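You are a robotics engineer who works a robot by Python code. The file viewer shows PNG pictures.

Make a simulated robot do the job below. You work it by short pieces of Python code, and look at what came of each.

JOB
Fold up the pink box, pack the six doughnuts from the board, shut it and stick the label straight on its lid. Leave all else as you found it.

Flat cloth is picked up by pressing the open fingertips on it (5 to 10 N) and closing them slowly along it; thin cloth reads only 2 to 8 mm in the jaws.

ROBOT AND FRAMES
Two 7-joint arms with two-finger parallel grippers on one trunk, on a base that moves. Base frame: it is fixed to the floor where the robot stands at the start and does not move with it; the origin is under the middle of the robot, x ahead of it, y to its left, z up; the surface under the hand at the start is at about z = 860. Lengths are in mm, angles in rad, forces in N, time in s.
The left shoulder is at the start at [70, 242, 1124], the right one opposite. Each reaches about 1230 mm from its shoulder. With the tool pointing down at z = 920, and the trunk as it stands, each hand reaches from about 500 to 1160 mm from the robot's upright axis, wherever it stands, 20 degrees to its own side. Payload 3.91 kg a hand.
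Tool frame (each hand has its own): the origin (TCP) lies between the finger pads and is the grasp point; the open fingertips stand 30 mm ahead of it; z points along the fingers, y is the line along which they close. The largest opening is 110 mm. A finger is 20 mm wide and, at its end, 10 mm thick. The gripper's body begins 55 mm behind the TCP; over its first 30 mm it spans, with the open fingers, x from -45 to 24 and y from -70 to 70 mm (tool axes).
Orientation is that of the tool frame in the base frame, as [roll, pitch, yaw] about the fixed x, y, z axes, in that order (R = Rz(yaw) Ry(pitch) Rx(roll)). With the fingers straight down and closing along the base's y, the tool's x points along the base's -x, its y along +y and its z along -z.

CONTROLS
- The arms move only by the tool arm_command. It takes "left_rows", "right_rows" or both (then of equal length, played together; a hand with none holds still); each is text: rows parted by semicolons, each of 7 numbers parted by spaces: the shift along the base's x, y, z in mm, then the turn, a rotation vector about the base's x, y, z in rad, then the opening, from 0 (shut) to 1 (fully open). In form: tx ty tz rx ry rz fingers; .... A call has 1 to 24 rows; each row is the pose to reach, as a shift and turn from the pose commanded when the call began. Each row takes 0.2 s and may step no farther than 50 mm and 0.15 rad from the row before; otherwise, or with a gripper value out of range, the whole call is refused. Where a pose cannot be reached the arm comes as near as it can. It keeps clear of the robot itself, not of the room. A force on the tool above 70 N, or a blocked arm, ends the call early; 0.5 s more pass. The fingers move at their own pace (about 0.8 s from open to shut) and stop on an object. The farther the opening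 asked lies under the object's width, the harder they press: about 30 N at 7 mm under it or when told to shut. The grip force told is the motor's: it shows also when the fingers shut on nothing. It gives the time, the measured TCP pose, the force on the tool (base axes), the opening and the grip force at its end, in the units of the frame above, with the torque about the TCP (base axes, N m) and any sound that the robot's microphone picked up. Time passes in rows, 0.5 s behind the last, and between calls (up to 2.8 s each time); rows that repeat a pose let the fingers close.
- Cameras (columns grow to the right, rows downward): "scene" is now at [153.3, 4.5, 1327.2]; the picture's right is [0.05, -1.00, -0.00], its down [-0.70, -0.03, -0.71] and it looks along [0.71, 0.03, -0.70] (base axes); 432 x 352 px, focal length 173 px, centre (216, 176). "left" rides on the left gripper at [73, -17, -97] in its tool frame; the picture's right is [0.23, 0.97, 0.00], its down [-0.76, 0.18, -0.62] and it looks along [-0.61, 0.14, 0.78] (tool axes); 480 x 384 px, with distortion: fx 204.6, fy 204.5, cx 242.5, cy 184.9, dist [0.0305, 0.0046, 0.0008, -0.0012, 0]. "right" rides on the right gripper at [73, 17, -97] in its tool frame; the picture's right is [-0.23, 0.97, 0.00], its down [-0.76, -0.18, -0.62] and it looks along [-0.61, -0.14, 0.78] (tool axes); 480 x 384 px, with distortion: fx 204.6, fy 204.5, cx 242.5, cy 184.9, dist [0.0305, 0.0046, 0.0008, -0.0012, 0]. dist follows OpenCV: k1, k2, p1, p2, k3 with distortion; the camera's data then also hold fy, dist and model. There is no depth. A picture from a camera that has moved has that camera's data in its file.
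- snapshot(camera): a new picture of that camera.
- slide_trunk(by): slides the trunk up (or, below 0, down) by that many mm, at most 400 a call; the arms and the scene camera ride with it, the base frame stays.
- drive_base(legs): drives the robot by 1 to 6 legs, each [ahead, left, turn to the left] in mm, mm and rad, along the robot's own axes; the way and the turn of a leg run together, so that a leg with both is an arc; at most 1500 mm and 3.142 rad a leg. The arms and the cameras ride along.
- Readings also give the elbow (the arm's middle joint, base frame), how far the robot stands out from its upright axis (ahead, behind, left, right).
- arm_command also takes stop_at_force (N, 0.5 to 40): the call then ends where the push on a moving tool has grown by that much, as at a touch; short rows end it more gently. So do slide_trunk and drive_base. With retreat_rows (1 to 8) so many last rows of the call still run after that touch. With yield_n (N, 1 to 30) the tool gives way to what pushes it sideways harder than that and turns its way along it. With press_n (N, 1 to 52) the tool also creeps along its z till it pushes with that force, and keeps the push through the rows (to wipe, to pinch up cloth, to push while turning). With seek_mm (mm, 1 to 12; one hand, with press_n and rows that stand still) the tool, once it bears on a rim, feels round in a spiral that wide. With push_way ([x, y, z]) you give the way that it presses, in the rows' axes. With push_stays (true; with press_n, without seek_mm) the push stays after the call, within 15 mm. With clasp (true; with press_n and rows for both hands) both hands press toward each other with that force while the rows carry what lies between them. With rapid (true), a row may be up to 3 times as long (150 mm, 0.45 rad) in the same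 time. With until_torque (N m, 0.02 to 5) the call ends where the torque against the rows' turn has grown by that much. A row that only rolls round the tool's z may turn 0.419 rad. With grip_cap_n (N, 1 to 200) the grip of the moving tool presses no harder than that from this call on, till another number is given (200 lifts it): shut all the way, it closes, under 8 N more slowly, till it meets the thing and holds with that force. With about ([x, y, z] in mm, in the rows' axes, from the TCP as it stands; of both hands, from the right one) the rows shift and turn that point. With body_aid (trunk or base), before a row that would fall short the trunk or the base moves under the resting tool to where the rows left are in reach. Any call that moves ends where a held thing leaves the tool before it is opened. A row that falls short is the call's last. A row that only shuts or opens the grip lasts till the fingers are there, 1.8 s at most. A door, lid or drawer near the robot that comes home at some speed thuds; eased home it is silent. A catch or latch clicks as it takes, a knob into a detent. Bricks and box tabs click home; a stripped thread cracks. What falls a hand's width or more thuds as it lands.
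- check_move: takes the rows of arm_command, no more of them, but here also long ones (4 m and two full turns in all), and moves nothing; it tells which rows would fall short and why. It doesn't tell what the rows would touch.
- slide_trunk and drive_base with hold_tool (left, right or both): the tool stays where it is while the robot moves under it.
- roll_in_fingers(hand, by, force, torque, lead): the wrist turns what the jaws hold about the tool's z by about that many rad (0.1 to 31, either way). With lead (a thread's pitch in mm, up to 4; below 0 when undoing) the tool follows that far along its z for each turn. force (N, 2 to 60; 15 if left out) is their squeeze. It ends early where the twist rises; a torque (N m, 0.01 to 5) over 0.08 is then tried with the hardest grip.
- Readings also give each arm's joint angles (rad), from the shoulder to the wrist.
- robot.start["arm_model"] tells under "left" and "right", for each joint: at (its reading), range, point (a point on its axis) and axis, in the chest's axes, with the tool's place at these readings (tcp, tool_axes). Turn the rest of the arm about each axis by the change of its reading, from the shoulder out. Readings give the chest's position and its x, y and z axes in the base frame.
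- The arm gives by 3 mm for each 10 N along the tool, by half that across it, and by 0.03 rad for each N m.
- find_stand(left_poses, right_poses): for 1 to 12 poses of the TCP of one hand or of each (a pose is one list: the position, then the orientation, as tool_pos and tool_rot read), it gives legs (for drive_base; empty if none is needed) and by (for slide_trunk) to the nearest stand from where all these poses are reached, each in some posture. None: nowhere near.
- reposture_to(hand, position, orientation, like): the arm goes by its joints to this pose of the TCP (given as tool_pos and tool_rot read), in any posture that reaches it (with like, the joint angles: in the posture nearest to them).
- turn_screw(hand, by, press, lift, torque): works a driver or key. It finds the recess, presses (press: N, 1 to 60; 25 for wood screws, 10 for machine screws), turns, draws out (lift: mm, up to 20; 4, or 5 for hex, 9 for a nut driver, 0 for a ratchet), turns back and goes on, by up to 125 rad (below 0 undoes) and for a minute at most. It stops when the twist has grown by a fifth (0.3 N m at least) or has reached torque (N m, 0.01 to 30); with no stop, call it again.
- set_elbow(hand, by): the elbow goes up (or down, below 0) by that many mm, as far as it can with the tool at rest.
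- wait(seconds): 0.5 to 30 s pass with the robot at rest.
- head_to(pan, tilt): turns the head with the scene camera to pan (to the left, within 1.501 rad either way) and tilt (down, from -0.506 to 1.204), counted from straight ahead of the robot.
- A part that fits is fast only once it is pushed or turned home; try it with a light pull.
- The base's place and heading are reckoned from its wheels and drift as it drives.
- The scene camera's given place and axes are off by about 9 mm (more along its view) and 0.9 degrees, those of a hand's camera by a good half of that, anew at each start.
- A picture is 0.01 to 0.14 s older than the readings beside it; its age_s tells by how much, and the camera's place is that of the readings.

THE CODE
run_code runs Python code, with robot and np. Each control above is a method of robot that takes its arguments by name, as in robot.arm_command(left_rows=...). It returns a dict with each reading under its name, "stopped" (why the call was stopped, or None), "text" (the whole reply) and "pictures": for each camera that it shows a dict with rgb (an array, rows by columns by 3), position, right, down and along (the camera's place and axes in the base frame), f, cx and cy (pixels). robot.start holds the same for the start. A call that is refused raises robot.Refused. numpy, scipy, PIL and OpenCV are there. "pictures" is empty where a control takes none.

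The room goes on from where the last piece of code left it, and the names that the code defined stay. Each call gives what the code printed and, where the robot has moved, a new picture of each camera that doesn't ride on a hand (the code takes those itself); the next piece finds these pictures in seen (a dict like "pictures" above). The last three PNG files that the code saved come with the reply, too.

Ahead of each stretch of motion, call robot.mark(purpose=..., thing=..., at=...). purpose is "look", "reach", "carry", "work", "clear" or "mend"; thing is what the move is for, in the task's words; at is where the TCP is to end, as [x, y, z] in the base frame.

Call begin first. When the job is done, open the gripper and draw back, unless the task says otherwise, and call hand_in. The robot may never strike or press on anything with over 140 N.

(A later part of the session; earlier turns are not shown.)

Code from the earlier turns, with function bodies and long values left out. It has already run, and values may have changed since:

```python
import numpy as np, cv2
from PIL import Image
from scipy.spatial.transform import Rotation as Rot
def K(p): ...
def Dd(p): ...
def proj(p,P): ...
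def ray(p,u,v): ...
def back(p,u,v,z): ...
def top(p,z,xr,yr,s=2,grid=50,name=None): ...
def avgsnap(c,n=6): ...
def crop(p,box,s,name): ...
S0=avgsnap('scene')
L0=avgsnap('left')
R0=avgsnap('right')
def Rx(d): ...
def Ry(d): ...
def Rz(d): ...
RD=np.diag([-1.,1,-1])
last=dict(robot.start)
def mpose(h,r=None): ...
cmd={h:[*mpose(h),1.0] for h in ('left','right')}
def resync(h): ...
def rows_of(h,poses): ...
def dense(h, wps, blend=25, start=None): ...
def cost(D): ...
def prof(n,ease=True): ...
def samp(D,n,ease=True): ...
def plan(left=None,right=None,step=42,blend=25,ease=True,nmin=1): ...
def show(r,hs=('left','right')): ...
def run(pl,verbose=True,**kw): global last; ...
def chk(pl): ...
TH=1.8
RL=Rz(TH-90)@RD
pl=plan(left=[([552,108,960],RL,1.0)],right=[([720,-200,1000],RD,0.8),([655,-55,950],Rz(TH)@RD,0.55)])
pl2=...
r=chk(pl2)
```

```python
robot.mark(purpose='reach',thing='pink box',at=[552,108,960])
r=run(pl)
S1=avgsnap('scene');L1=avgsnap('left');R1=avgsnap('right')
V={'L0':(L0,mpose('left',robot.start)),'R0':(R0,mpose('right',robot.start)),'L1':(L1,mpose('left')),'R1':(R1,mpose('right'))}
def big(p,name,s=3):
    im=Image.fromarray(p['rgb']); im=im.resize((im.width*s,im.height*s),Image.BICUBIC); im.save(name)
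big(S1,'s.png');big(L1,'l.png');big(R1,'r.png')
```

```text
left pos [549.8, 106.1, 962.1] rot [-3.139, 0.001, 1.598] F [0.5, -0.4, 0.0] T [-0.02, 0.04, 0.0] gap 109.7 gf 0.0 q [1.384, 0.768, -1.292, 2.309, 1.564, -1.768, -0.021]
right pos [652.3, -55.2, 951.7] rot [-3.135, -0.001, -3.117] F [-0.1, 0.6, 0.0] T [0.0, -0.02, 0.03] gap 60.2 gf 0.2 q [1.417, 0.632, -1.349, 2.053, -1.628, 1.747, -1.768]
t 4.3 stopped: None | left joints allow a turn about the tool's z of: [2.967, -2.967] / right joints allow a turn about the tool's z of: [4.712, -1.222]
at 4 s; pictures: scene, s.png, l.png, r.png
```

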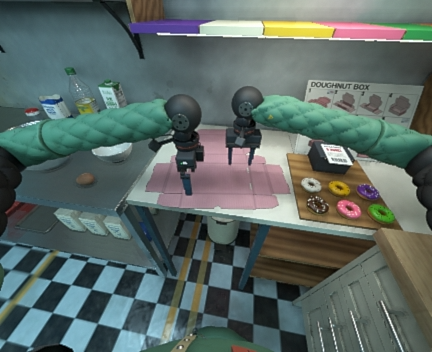

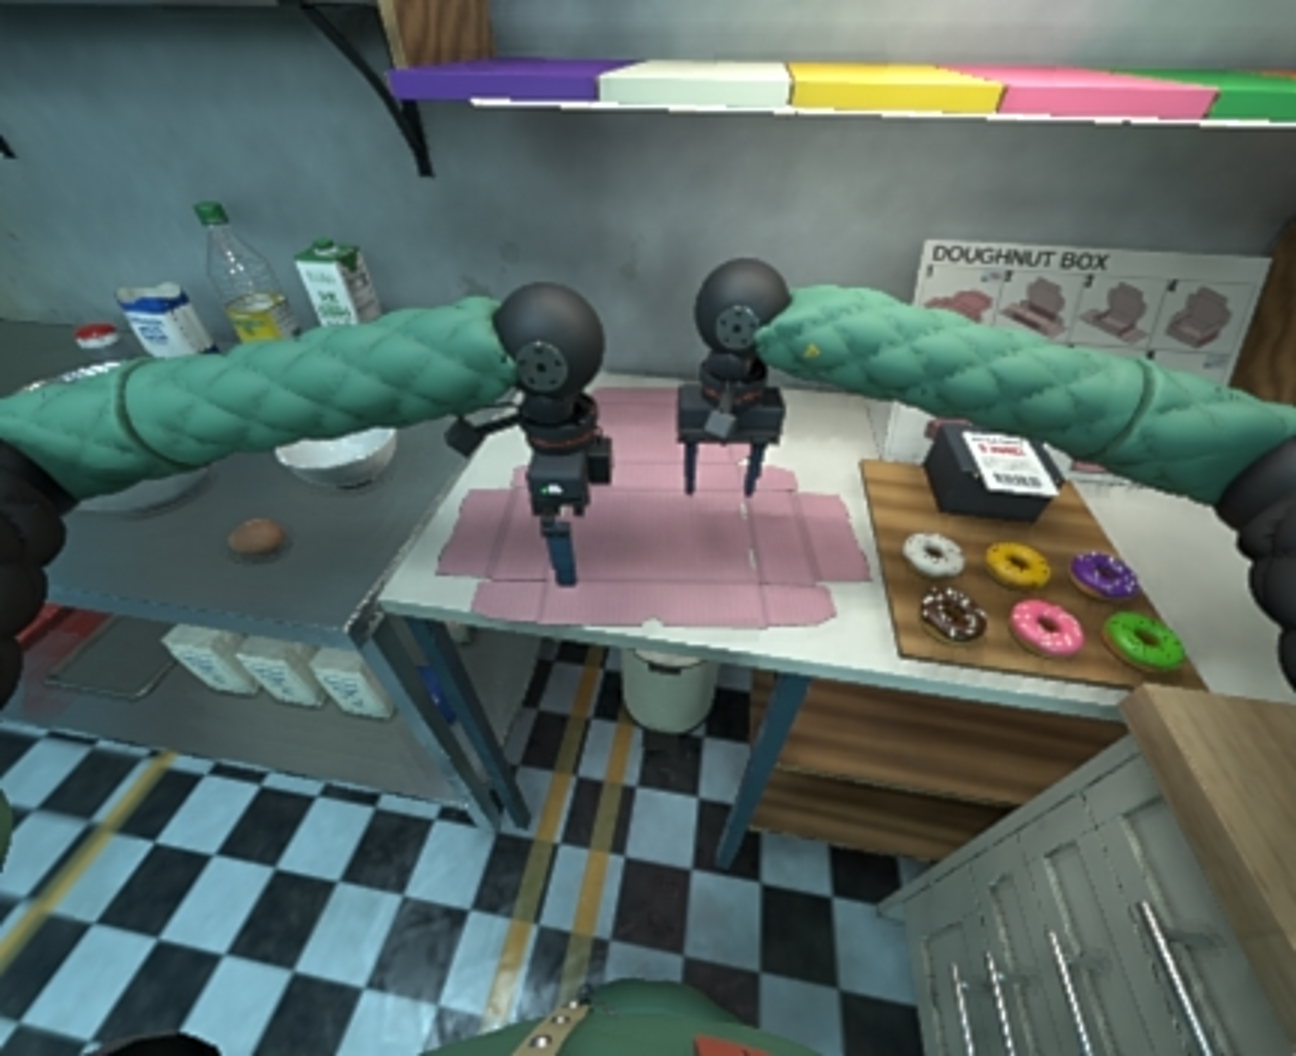

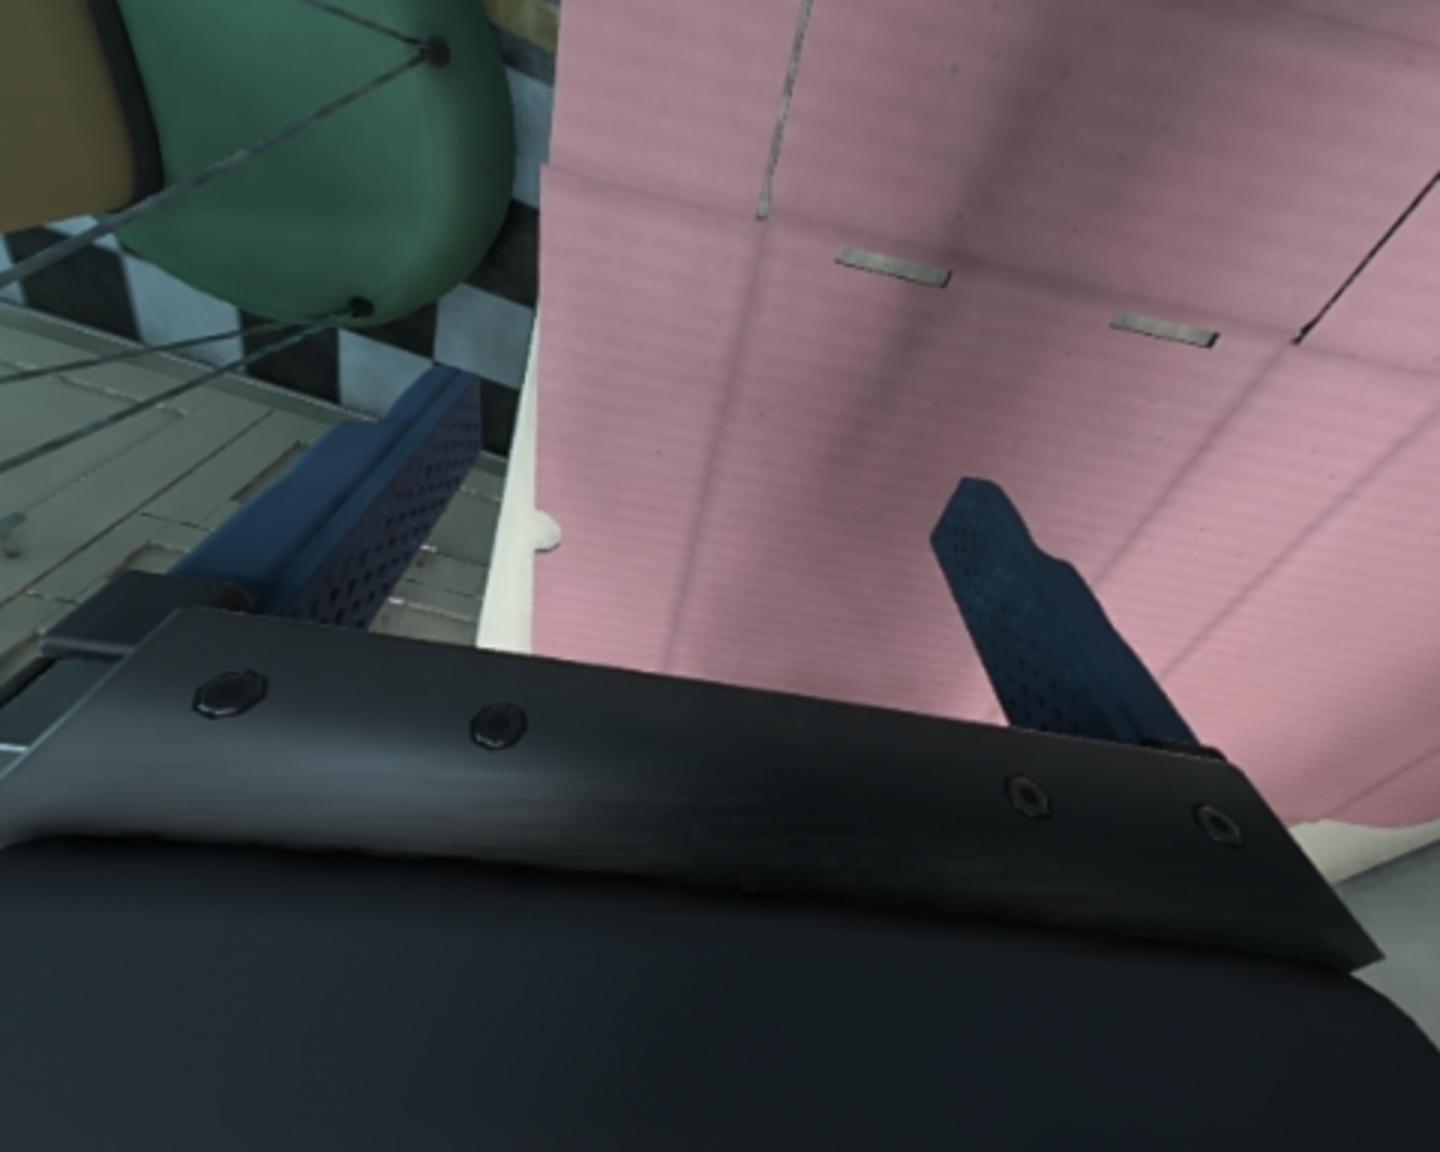

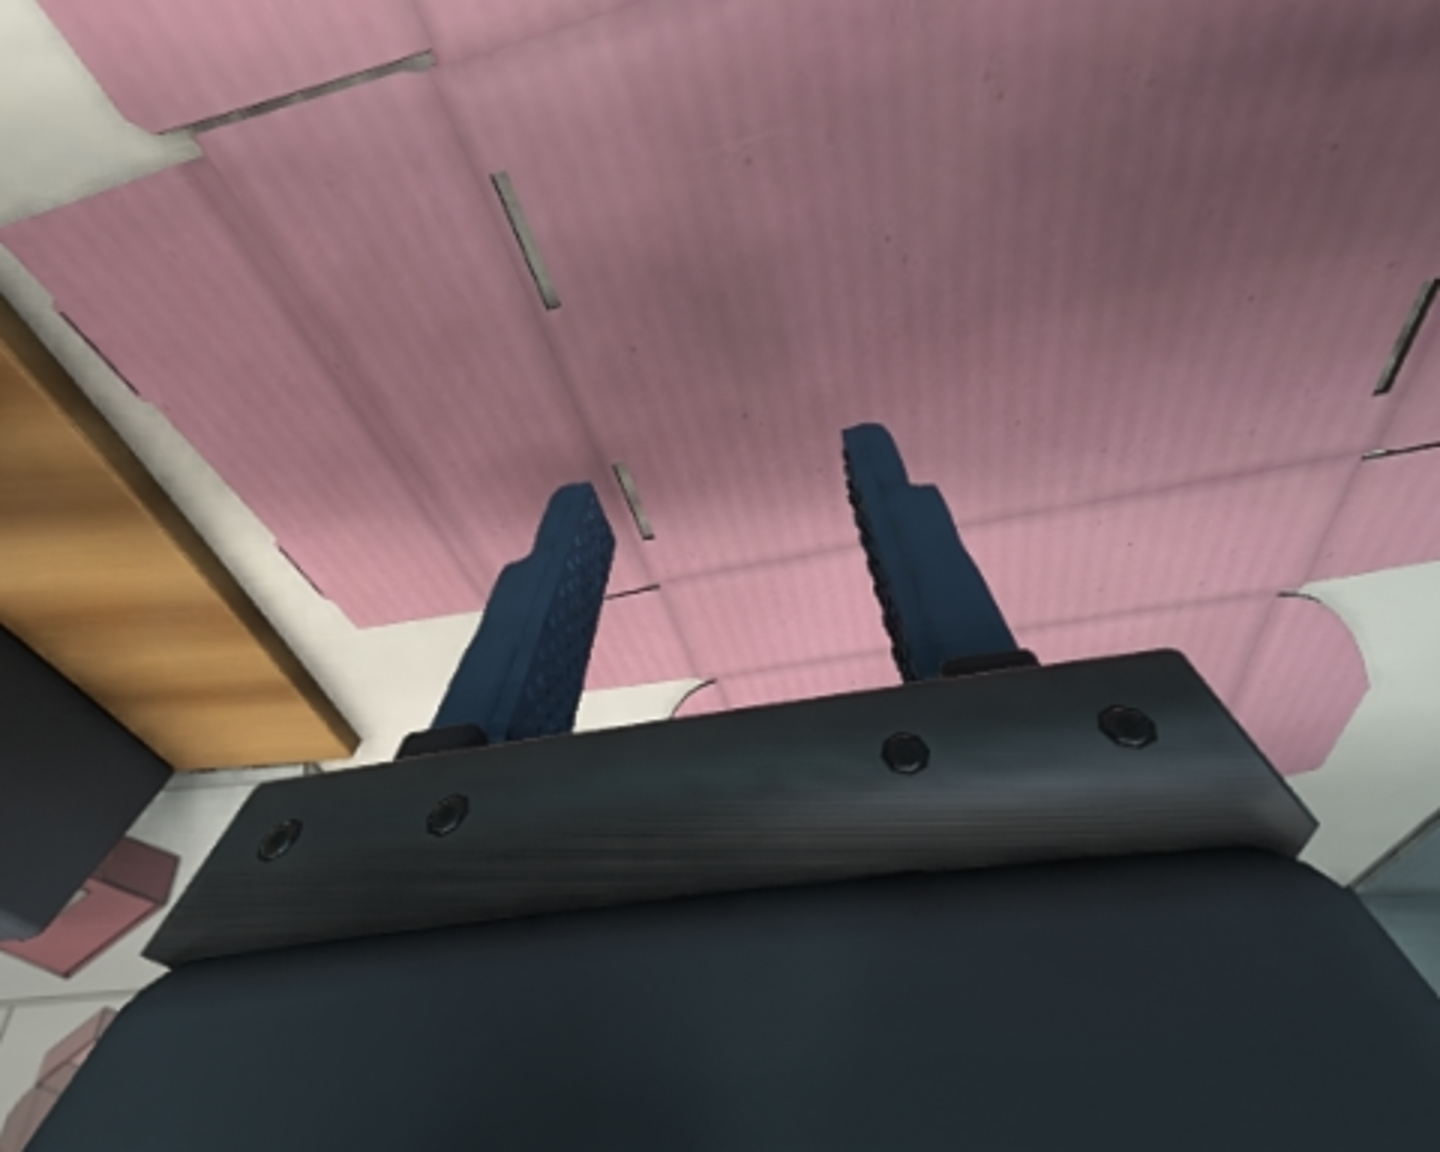

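```python
print(L1['position'],R1['position'])
crop(S1,(300,75,430,130),11,'c1.png')
top(L1,861.5,(470,820),(-60,240),4,50,'topL.png')
top(R1,861.5,(510,860),(-270,180),3,50,'topR.png')
```

```text
[ 529.9  178.8 1059. ] [ 581.6  -38.6 1049.4]
at 4 s; pictures: c1.png, topL.png, topR.png
```

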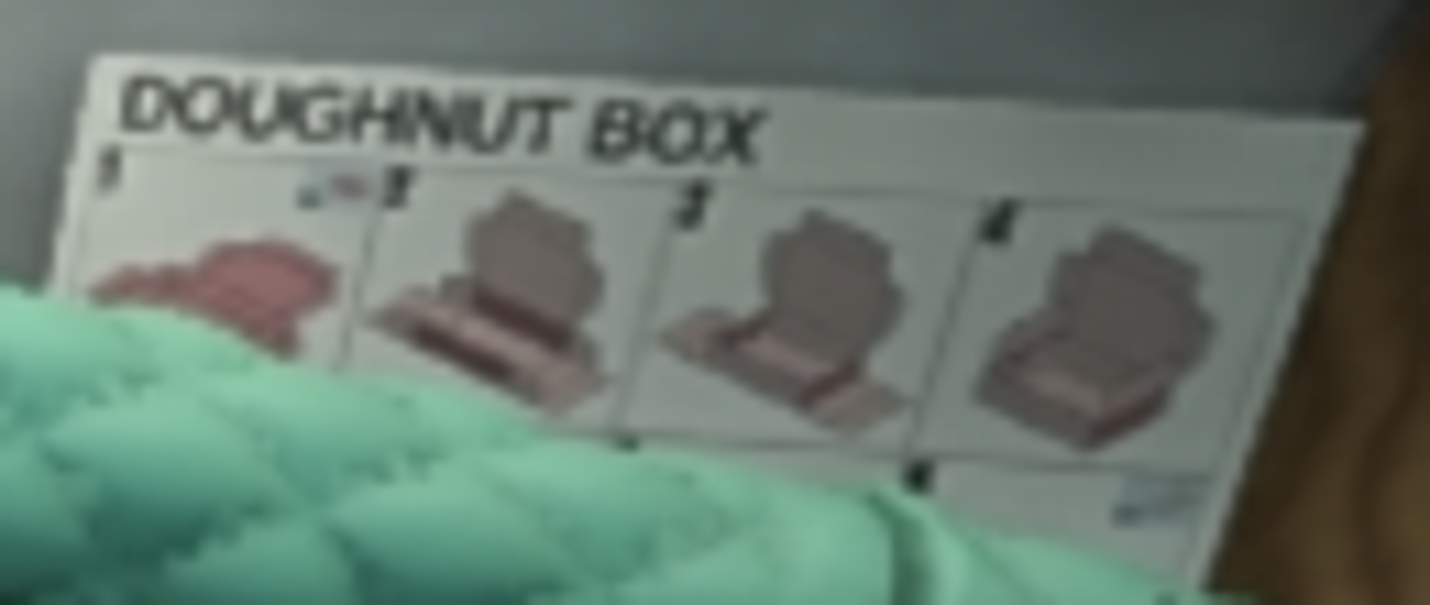

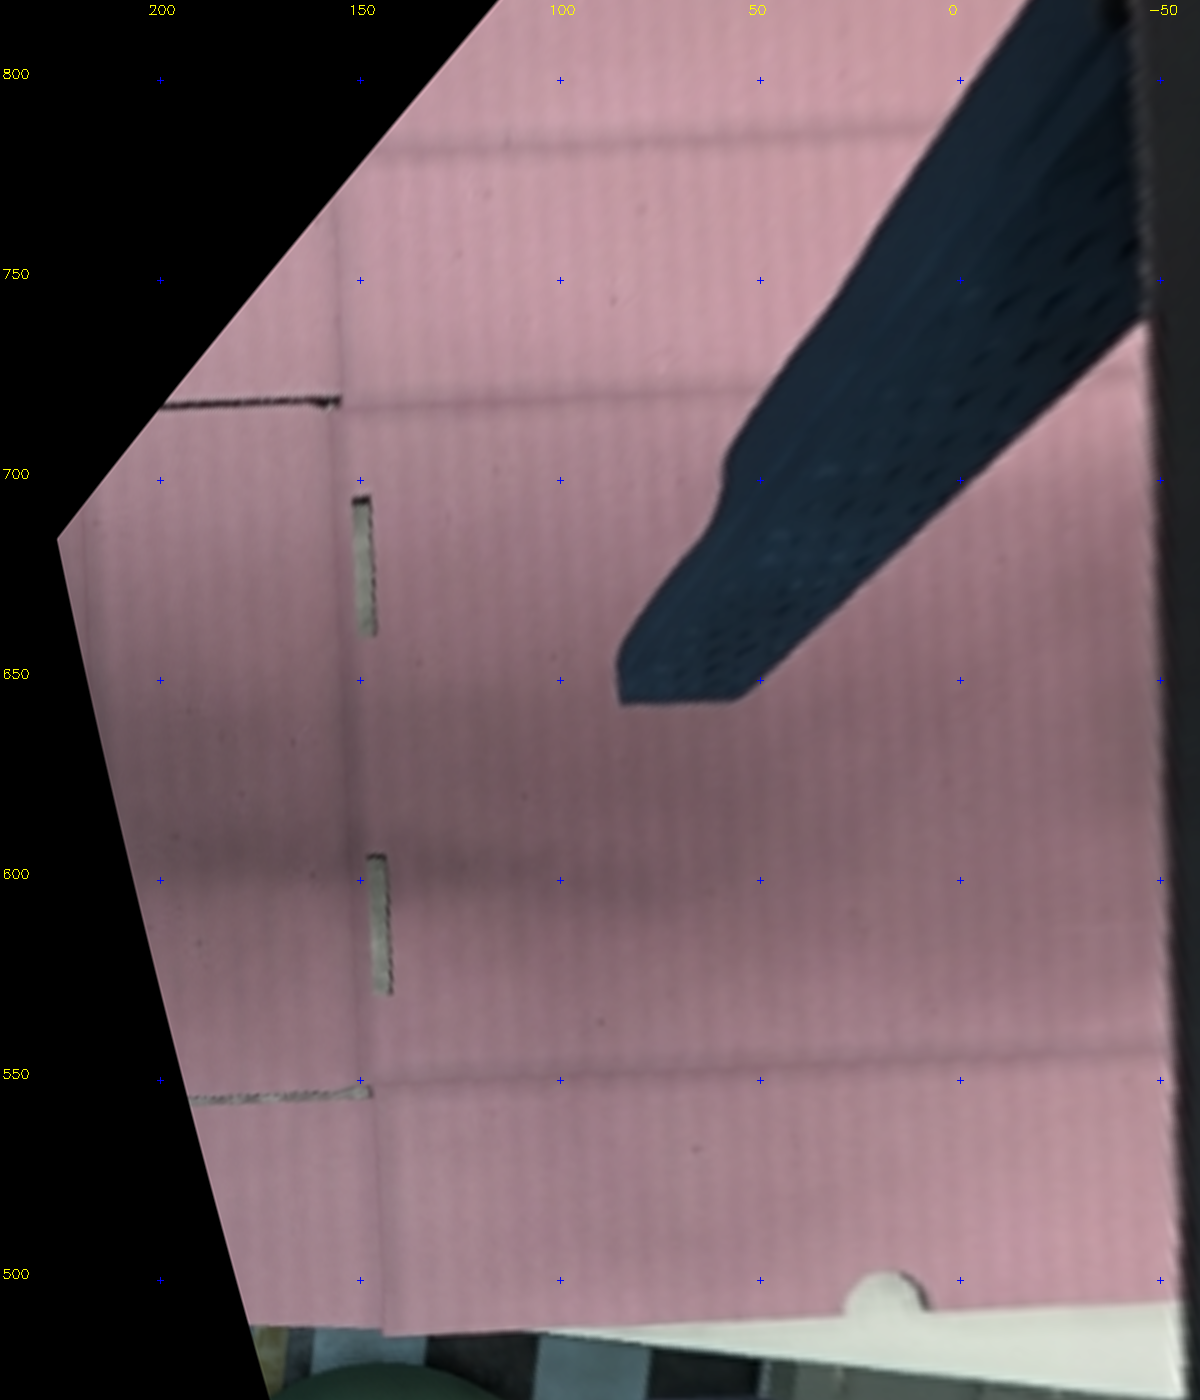

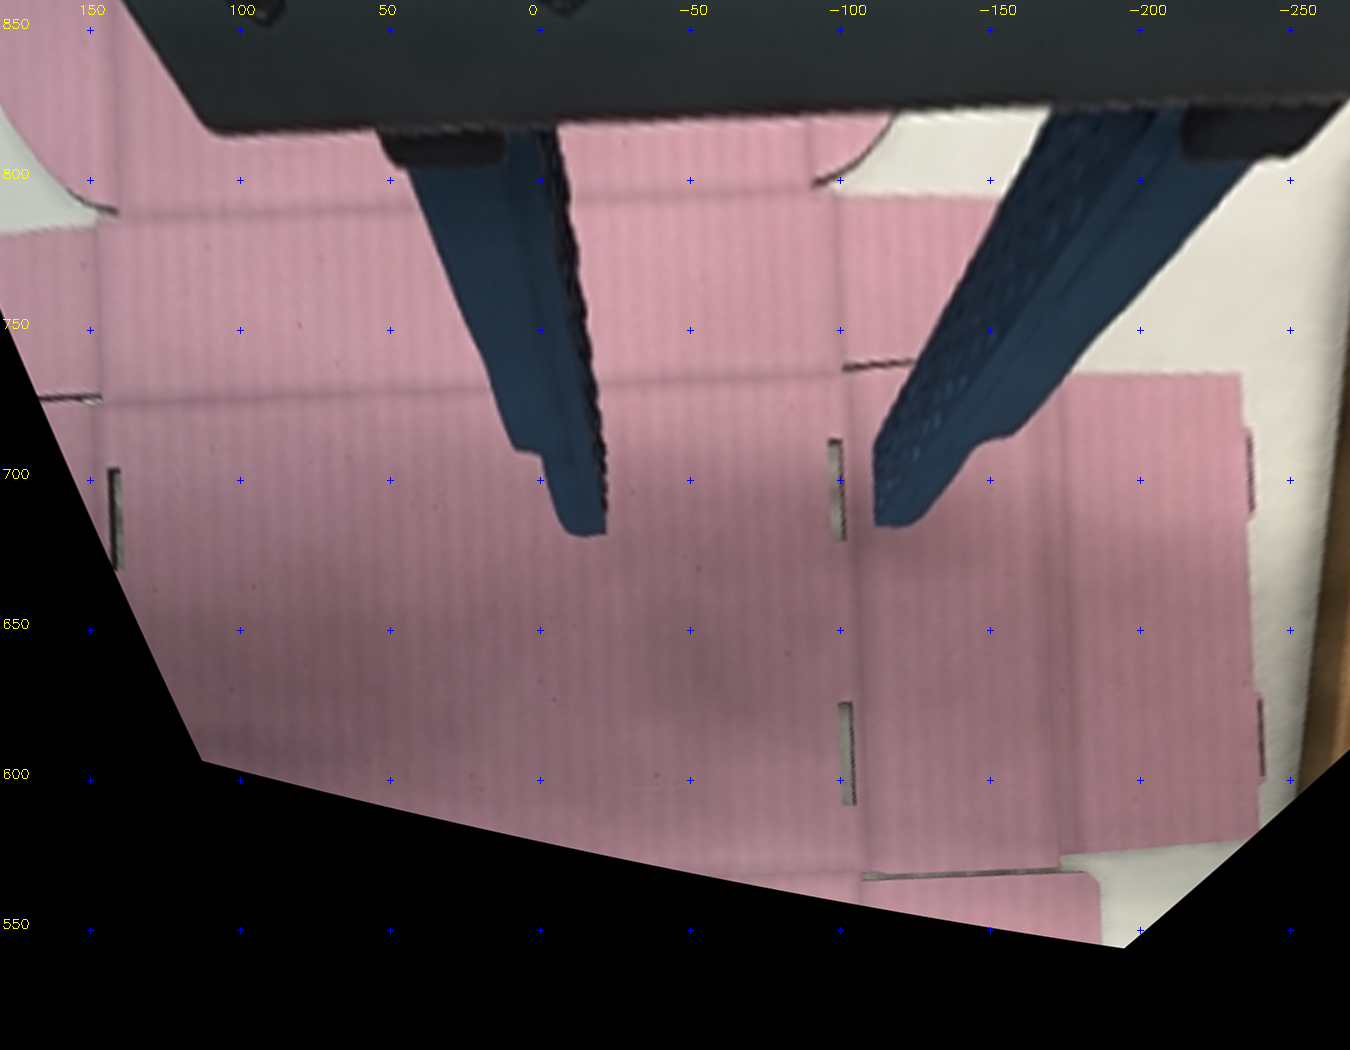

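```python
from scipy.optimize import least_squares
def t2p(p,z,xr1,yr1,s,col,row): return proj(p,[xr1-row/s,yr1-col/s,z])[0]
obs=[]
def add(view,p,z,xr1,yr1,s,d):
    for k,(c,rw) in d.items(): obs.append((view,k,t2p(p,z,xr1,yr1,s,c,rw)))
add('L1',L1,861.5,820,240,4,dict(BLf=(361,496),BLn=(367.5,636),FLf=(376.5,854),FLn=(383,994),notch=(886,1272),wFL=(383,1336)))
add('R1',R1,861.5,860,180,3,dict(BLf=(114,468),BLn=(118.5,570),BRf=(835,439),BRn=(839.5,541),FRf=(845,702),FRn=(849.5,805),iBR=(1241,374),lidR=(814,187),lidL=(118,214)))
add('L0',L0,860,1000,400,3,dict(BLf=(764,904),BLn=(768,1010),iBL=(345,875),eBL=(503,715)))
add('R0',R0,860,1020,50,3,dict(iBR=(863,849),lidR=(434,657),eBR=(696,705),tuckR=(403,171)))
add('S0',S0,860,1100,380,1.5,dict(BLc=(355,657),FLc=(360,787),BRc=(715,646),FRc=(720,776),notch=(545,917),iBL=(150,611),iBR=(917,589),iFL=(158,843),iFR=(925,822)))
views={'L0':L0,'L1':L1,'R0':R0,'R1':R1,'S0':S0}
def corr(p,c):
    R=np.array([p['right'],p['down'],p['along']]).T
    q=dict(p);q['position']=p['position']+R@c[:3];R2=R@Rot.from_rotvec(np.radians(c[3:])).as_matrix()
    q['right'],q['down'],q['along']=R2.T;return q
def model(m):
    sv,s1,s2,nu,wu,wv,iu,iv,lu,lv,eu,ev,tu,tv=m
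    return dict(BLf=(s2,sv),BLn=(s1,sv),FLf=(-s1,sv),FLn=(-s2,sv),BRf=(s2,-sv),BRn=(s1,-sv),FRf=(-s1,-sv),FRn=(-s2,-sv),
      BLc=((s1+s2)/2,sv),FLc=(-(s1+s2)/2,sv),BRc=((s1+s2)/2,-sv),FRc=(-(s1+s2)/2,-sv),notch=(nu,0),wFL=(wu,wv),iBR=(iu,-iv),iBL=(iu,iv),iFL=(-iu,iv),iFR=(-iu,-iv),
      lidR=(lu,-lv),lidL=(lu,lv),eBL=(eu,ev),eBR=(eu,-ev),tuckR=(tu,-tv))
# fingertip pad corners seen in the hand cameras (pixels), tool frame
fobs=[('L1',(10,-55,30),(479/3-.33,376/3-.33)),('L1',(-10,-55,30),(479/3-.33,452/3-.33)),('L1',(10,55,30),(963/3-.33,478/3-.33)),('L1',(-10,55,30),(931/3-.33,540/3-.33)),
      ('R0',(10,55,30),(952/3-.33,408/3-.33)),('R0',(-10,55,30),(952/3-.33,481/3-.33)),('R1',(10,30,30),(843/3-.33,431/3-.33)),('R1',(10,-30,30),(590/3-.33,483/3-.33)),('R1',(-10,-30,30),(615/3-.33,545/3-.33))]
for v,t,uv in fobs:
    P,R=V[v][1]; print(v,t,proj(views[v],P+R@np.array(t))[0],np.round(uv,1))
def res(x,zt=None):
    cs={'L':x[0:6],'R':x[6:12],'S':x[12:18]};bx,by,bz,th=x[18:22];M=model(x[22:36]);out=[]
    for v,k,uv in obs:
        P=np.array([bx,by,bz])+Rz(th)@np.array([*M[k],0])
        out+=list((proj(corr(views[v],cs[v[0]]),P)[0]-uv)/0.5)
    for k,s in (('L',.55),('R',.55),('S',1)):
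        out+=list(cs[k][:3]/(5.5*s))+list(cs[k][3:]/(.55*s))
    out.append((bz-(zt or 861.5))/(0.3 if zt else 4))
    return np.array(out)
x0=np.r_[np.zeros(18),640,22,861.5,2.2,121,27,62,-135,-146,126,77,258,146,116,135,205,310,110]
sol=least_squares(res,x0);x=sol.x
print(x[:6],x[6:12],x[12:18],x[18:22],x[22:],np.std(sol.fun))
```

```text
L1 (10, -55, 30) [164.08 126.12] [159.3 125. ]
L1 (-10, -55, 30) [164.27 152.82] [159.3 150.3]
L1 (10, 55, 30) [321.29 159.89] [320.7 159. ]
L1 (-10, 55, 30) [309.35 181.29] [310.  179.7]
R0 (10, 55, 30) [323.26 122.52] [317.  135.7]
R0 (-10, 55, 30) [322.85 149.81] [317. 160.]
R1 (10, 30, 30) [281.37 130.91] [280.7 143.3]
R1 (10, -30, 30) [195.41 149.18] [196.3 160.7]
R1 (-10, -30, 30) [205.08 172.12] [204.7 181.3]
[ 1.95 -0.25  2.29 -0.03 -0.1   0.18] [ 0.22 -5.53 -6.62  0.08  0.13  0.06] [-0.28 -6.89  0.64  0.49 -0.08 -0.38] [640.86  23.21 859.52   2.24] [ 122.75   27.31   62.25 -137.22 -147.84  126.31   78.22  260.71  148.4   118.45  128.73  206.32  312.48  114.46] 0.4612221864410319
at 4 s; pictures: none, as the robot has not moved
```

```python
TH=2.24;BC=np.array([640.9,23.2,859.5])
def B(u,v,w=0): return BC+Rz(TH)@np.array([u,v,w],float)
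def tcp_for(P,R,t): return np.array(P,float)-R@np.array(t,float)
RH=Rz(TH)@Ry(-15)@RD
RL=Rz(TH)@Ry(-10)@Rz(-90)@RD
print(RL)
pr=tcp_for(B(-20,-78,7),RH,(10,0,30))
pl_=tcp_for(B(-157,110,6),RL,(0,-55,30))
print(pr,pl_)
pl=plan(left=[(pl_,RL,1.0)],right=[(pr,RH,0.55)],step=25)
chk(pl)
robot.mark(purpose='reach',thing='pink box',at=list(pl_))
r=run(pl)
robot.mark(purpose='work',thing='pink box floor (hold it down)',at=list(pr-[0,0,7]))
r=run({'right':[tuple(cmd['right'])]*6},press_n=20,push_way=[0,0,-1],push_stays=True)
P,R=mpose('right');print('tip',P+R@np.array([10,35,30]),P+R@np.array([10,-35,30]))
L2=avgsnap('left',3);R2=avgsnap('right',3);V['L2']=(L2,mpose('left'));V['R2']=(R2,mpose('right'))
big(L2,'l.png');big(R2,'r.png')
```

```text
[[-0.04  0.98  0.17]
 [ 1.    0.04  0.01]
 [-0.    0.17 -0.98]]
[625.86 -55.45 898.07] [528.64 128.89 904.59]
5 rows: every row is in reach
left pos [526.4, 127.9, 906.1] rot [2.97, 0.002, 1.606] F [-0.5, 0.3, -0.4] T [-0.02, 0.0, -0.01] gap 109.7 gf 0.0 q [1.319, 0.841, -1.372, 2.435, 1.286, -1.705, 0.01]
right pos [624.4, -55.3, 898.8] rot [-3.141, 0.26, -3.103] F [0.6, 0.3, -0.8] T [-0.01, 0.0, -0.01] gap 60.2 gf 0.1 q [1.365, 0.677, -1.428, 2.22, -1.962, 1.653, -1.681]
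t 6.3 stopped: None | left joints allow a turn about the tool's z of: [2.967, -2.967] / right joints allow a turn about the tool's z of: [4.887, -1.396]
right pos [623.9, -55.4, 894.9] rot [3.141, 0.265, -3.103] F [0.4, 0.2, 20.7] T [0.05, 0.05, 0.01] gap 60.3 gf 0.1 q [1.356, 0.677, -1.433, 2.217, -1.976, 1.646, -1.682]
t 7.7 stopped: None | right joints allow a turn about the tool's z of: [4.887, -1.396]
tip [620.75 -20.48 863.35] [623.46 -90.43 863.31]
at 8 s; pictures: scene, l.png, r.png
```

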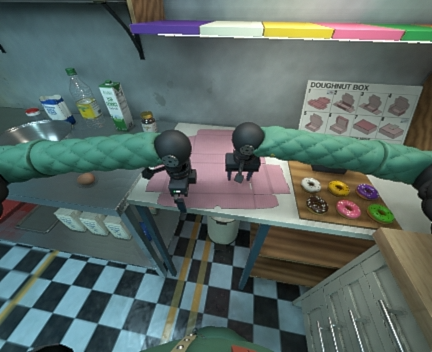

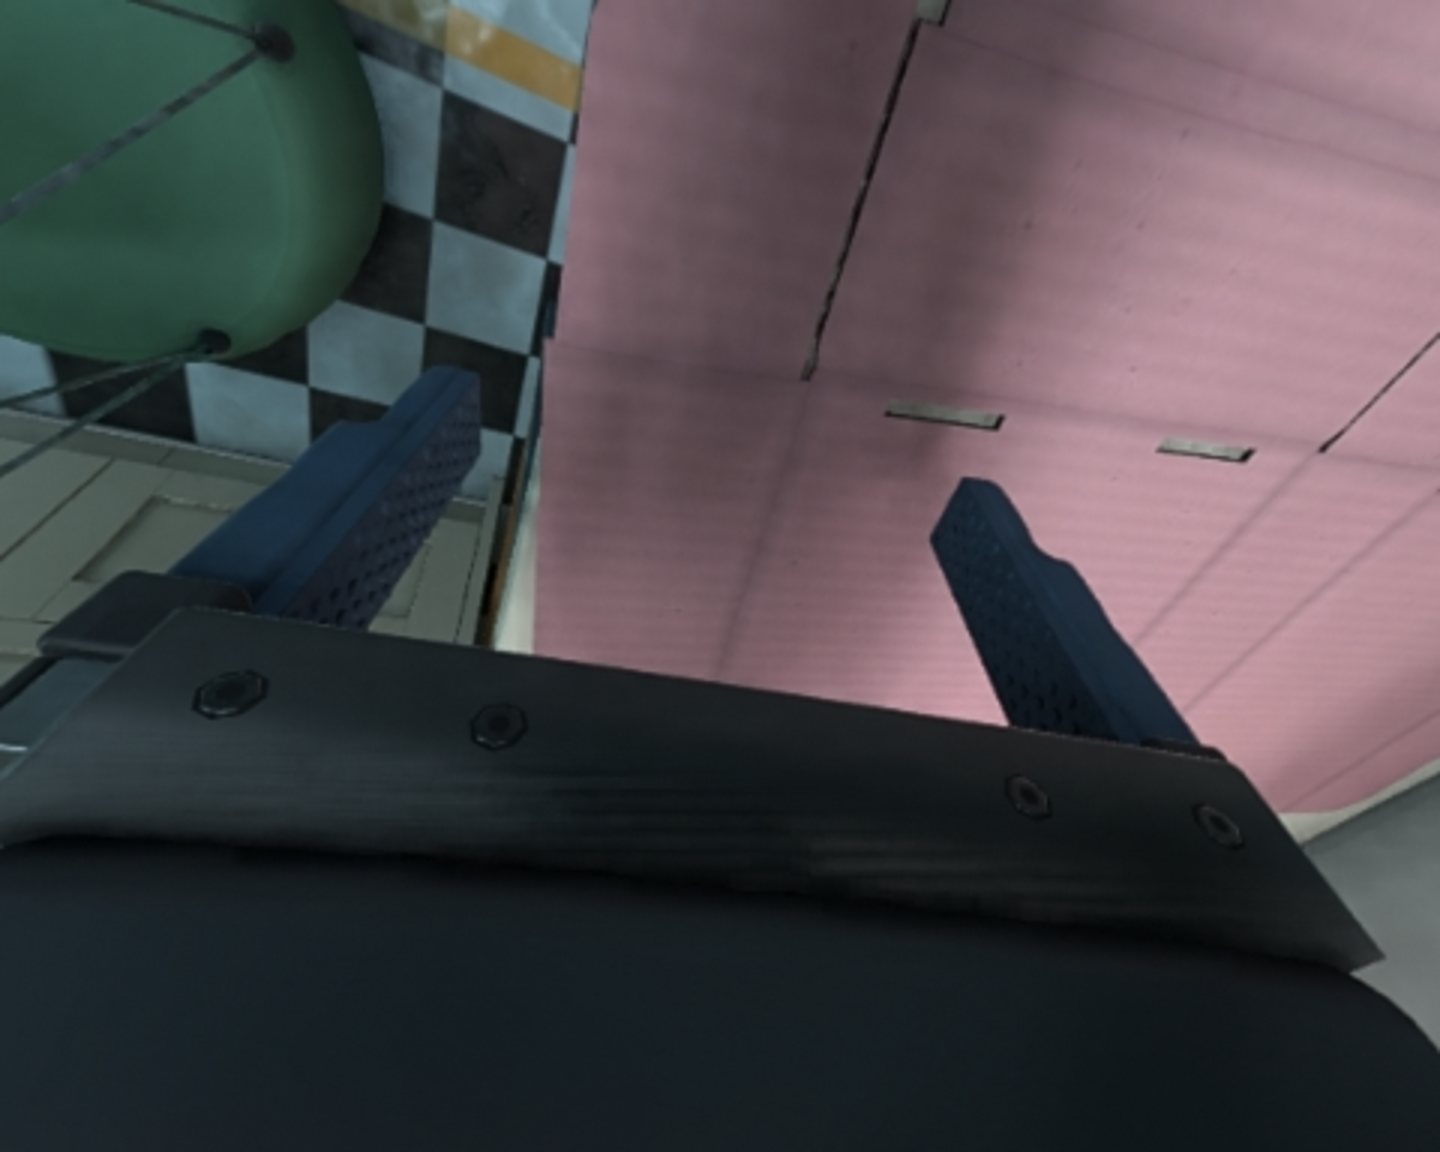

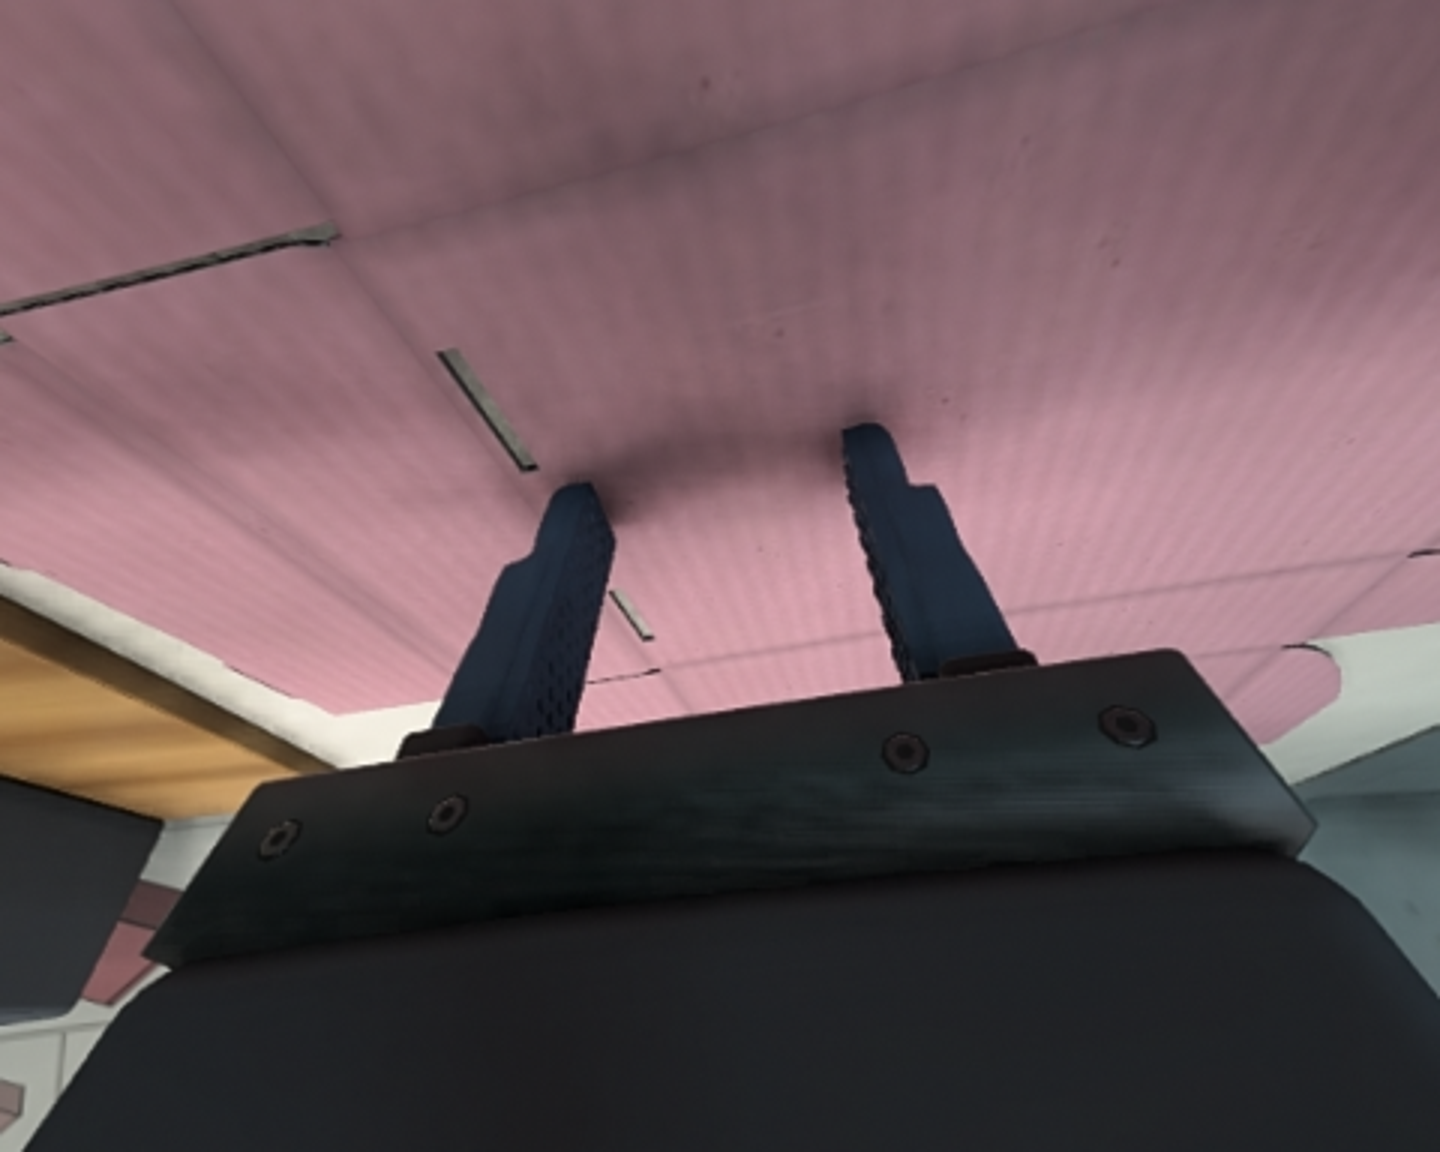

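```python
S2=avgsnap('scene');crop(S2,(295,75,430,150),11,'c1.png')
def px3(c,r): return np.array([c/3-.333,r/3-.333])
views.update(L2=L2,R2=R2)
for k,(c,rw) in dict(FLn=(887,407),FLf=(1003,423),BLn=(1160,445),BLf=(1251,456),wFL=(544,338)).items(): obs.append(('L2',k,px3(c,rw)))
for k,(c,rw) in dict(FRn=(446,350),FRf=(530,470),BRn=(615,592),BRf=(649,639),iBR=(337,715),lidL=(1282,647)).items(): obs.append(('R2',k,px3(c,rw)))
def res2(x):
    out=list(res(x[:36],863.0));out[-1]*=0.3/0.7
    cs={'L':x[0:6],'R':x[6:12]};dy,dz,dx=x[36:39]
    for v,t,uv in fobs:
        P,R=V[v][1];t=np.array(t,float);t=t+np.array([np.sign(t[0])*dx,np.sign(t[1])*dy,dz])
        out+=list((proj(corr(views[v],cs[v[0]]),P+R@t)[0]-uv)/0.8)
    out+=[dy/1,dz/1,dx/1]
    return np.array(out)
sol=least_squares(res2,np.r_[x,0,0,0]);x=sol.x
print(x[:6],x[6:12],x[12:18],x[18:22],x[22:],np.std(sol.fun));print(sol.fun[-21:])
CS={'left':x[0:6],'right':x[6:12],'scene':x[12:18]}
top(corr(L2,CS['left']),x[20],(470,740),(20,230),5,10,'topL.png');
```

```text
[ 1.61  1.85  0.91  0.19 -0.13  0.2 ] [  0.45  -5.47 -10.11  -0.18   0.08   0.17] [-0.96 -7.55 -0.94  0.57 -0.07 -0.31] [639.82  23.79 862.79   2.13] [ 122.2    27.33   62.1  -136.46 -147.    125.71   78.71  260.33  148.98  118.58  129.08  206.23  313.84  113.95    0.78   -1.43   -0.49] 0.8165614683754104
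[ 0.06  0.25  0.9   1.03  0.7   0.49 -0.23  0.62  1.34 -0.21  1.44 -1.38 -1.97 -0.42  0.16 -0.72  0.59 -1.78  0.78 -1.43 -0.49]
at 8 s; pictures: c1.png, topL.png
```

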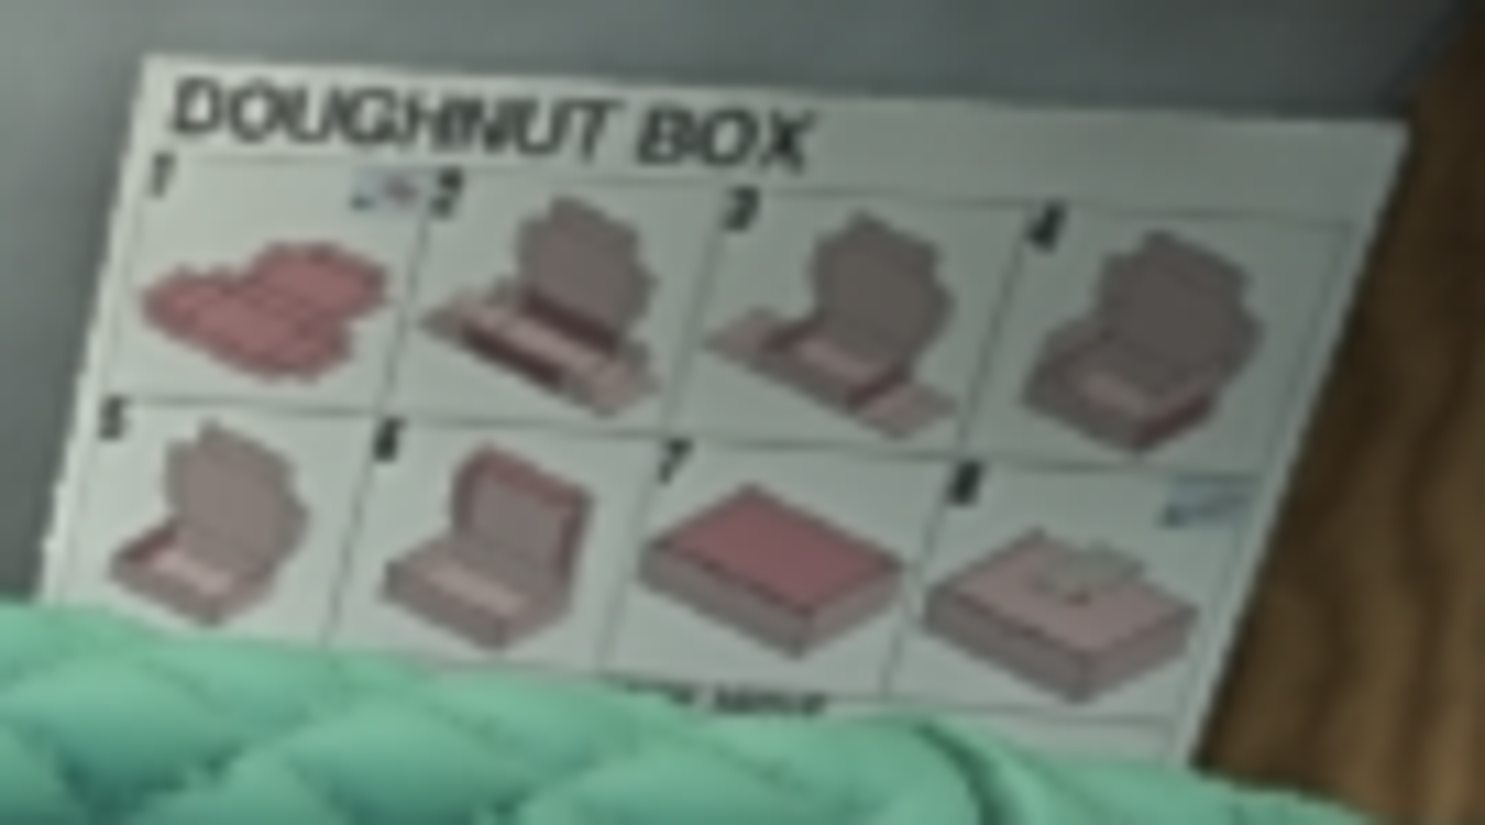

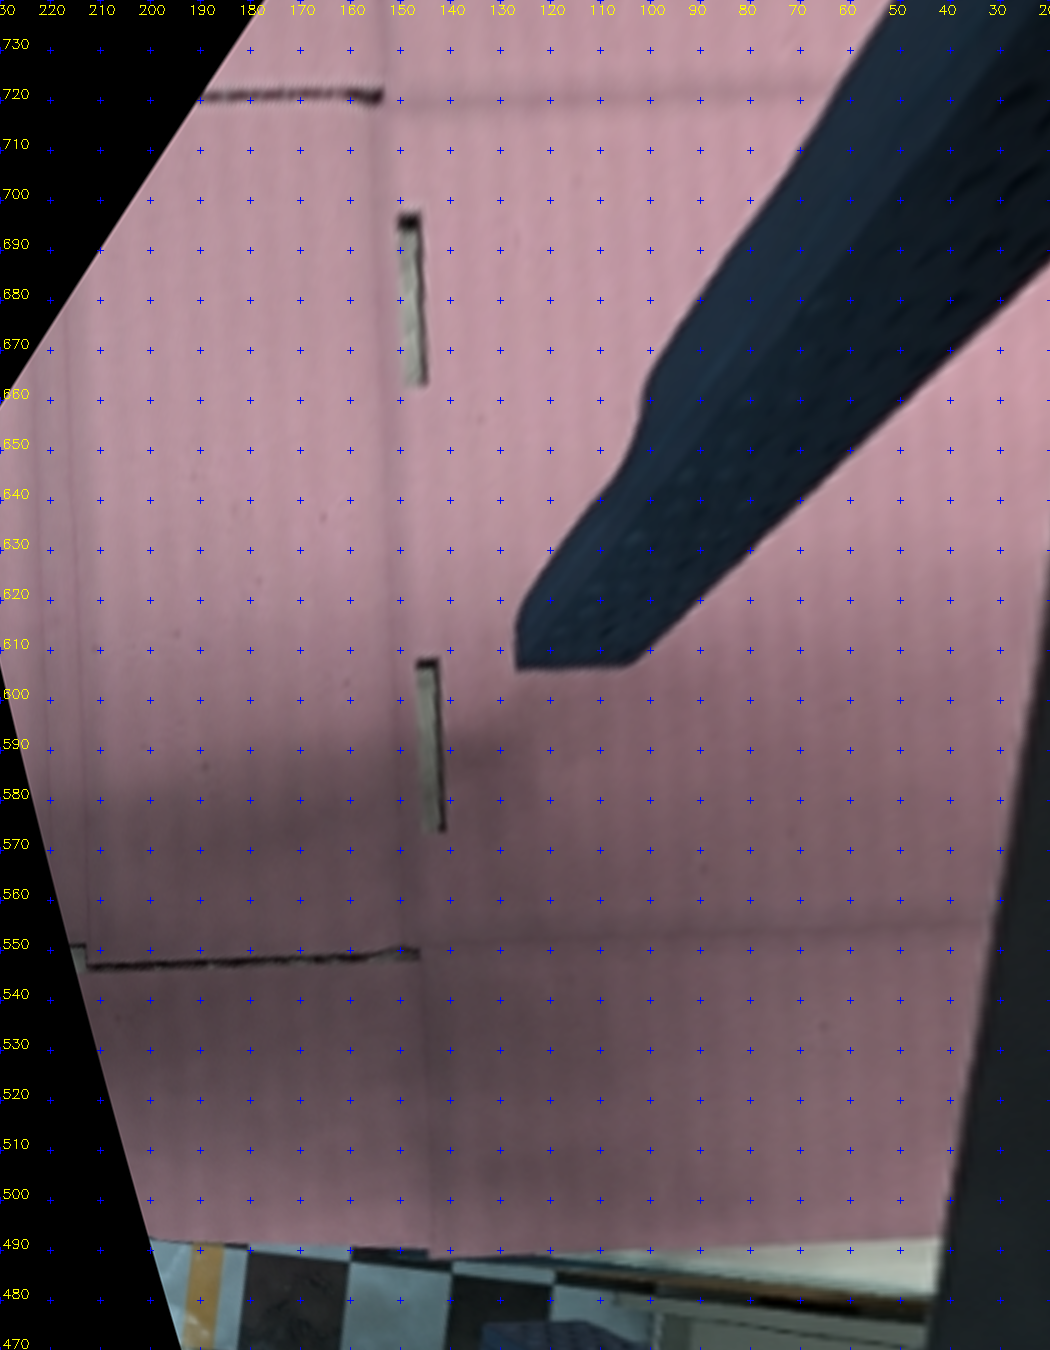

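```python
TH=2.13;BC=np.array([639.8,23.8,862.8])
def cam(c,n=3):
    return corr(avgsnap(c,n),CS[c])
def Binv(P): return Rz(-TH)@(np.array(P)-BC)
def tip(h,t): 
    P,R=mpose(h);return P+R@np.array(t,float)
resync('left')
T=(0,-55,30)
RL=Rz(TH)@Ry(-10)@Rz(-90)@RD
w=[(tcp_for(B(-153,114,-3),RL,T),RL,1.0),(tcp_for(B(-143,114,-3),RL,T),RL,1.0)]
pl=plan(left=w,step=2.5,blend=2,ease=False)
robot.mark(purpose='reach',thing='pink box front wall',at=list(w[-1][0]))
r=run(pl,stop_at_force=2.5)
print(Binv(tip('left',T)),r['right_force'])
p=cam('left');big(p,'l.png')
```

```text
left pos [537.6, 133.1, 897.7] rot [2.97, 0.002, 1.606] F [-0.8, 1.2, 0.8] T [-0.01, -0.01, -0.02] gap 109.7 gf 0.0 q [1.307, 0.853, -1.377, 2.409, 1.269, -1.689, -0.024]
t 10.1 stopped: stopped in row 9 (left hand): the force on the tool changed by as much as was asked; the commanded pose now lies on the row's line, as far along as the tool got | left joints allow a turn about the tool's z of: [2.967, -3.142] / stopped in row 9 (left hand): the force on the tool changed by as much as was asked; the commanded pose now lies on the row's line, as far along as the tool got
[-147.14  113.04   -4.05] [0.1, 1.0, 19.7]
at 10 s; pictures: scene, l.png
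```

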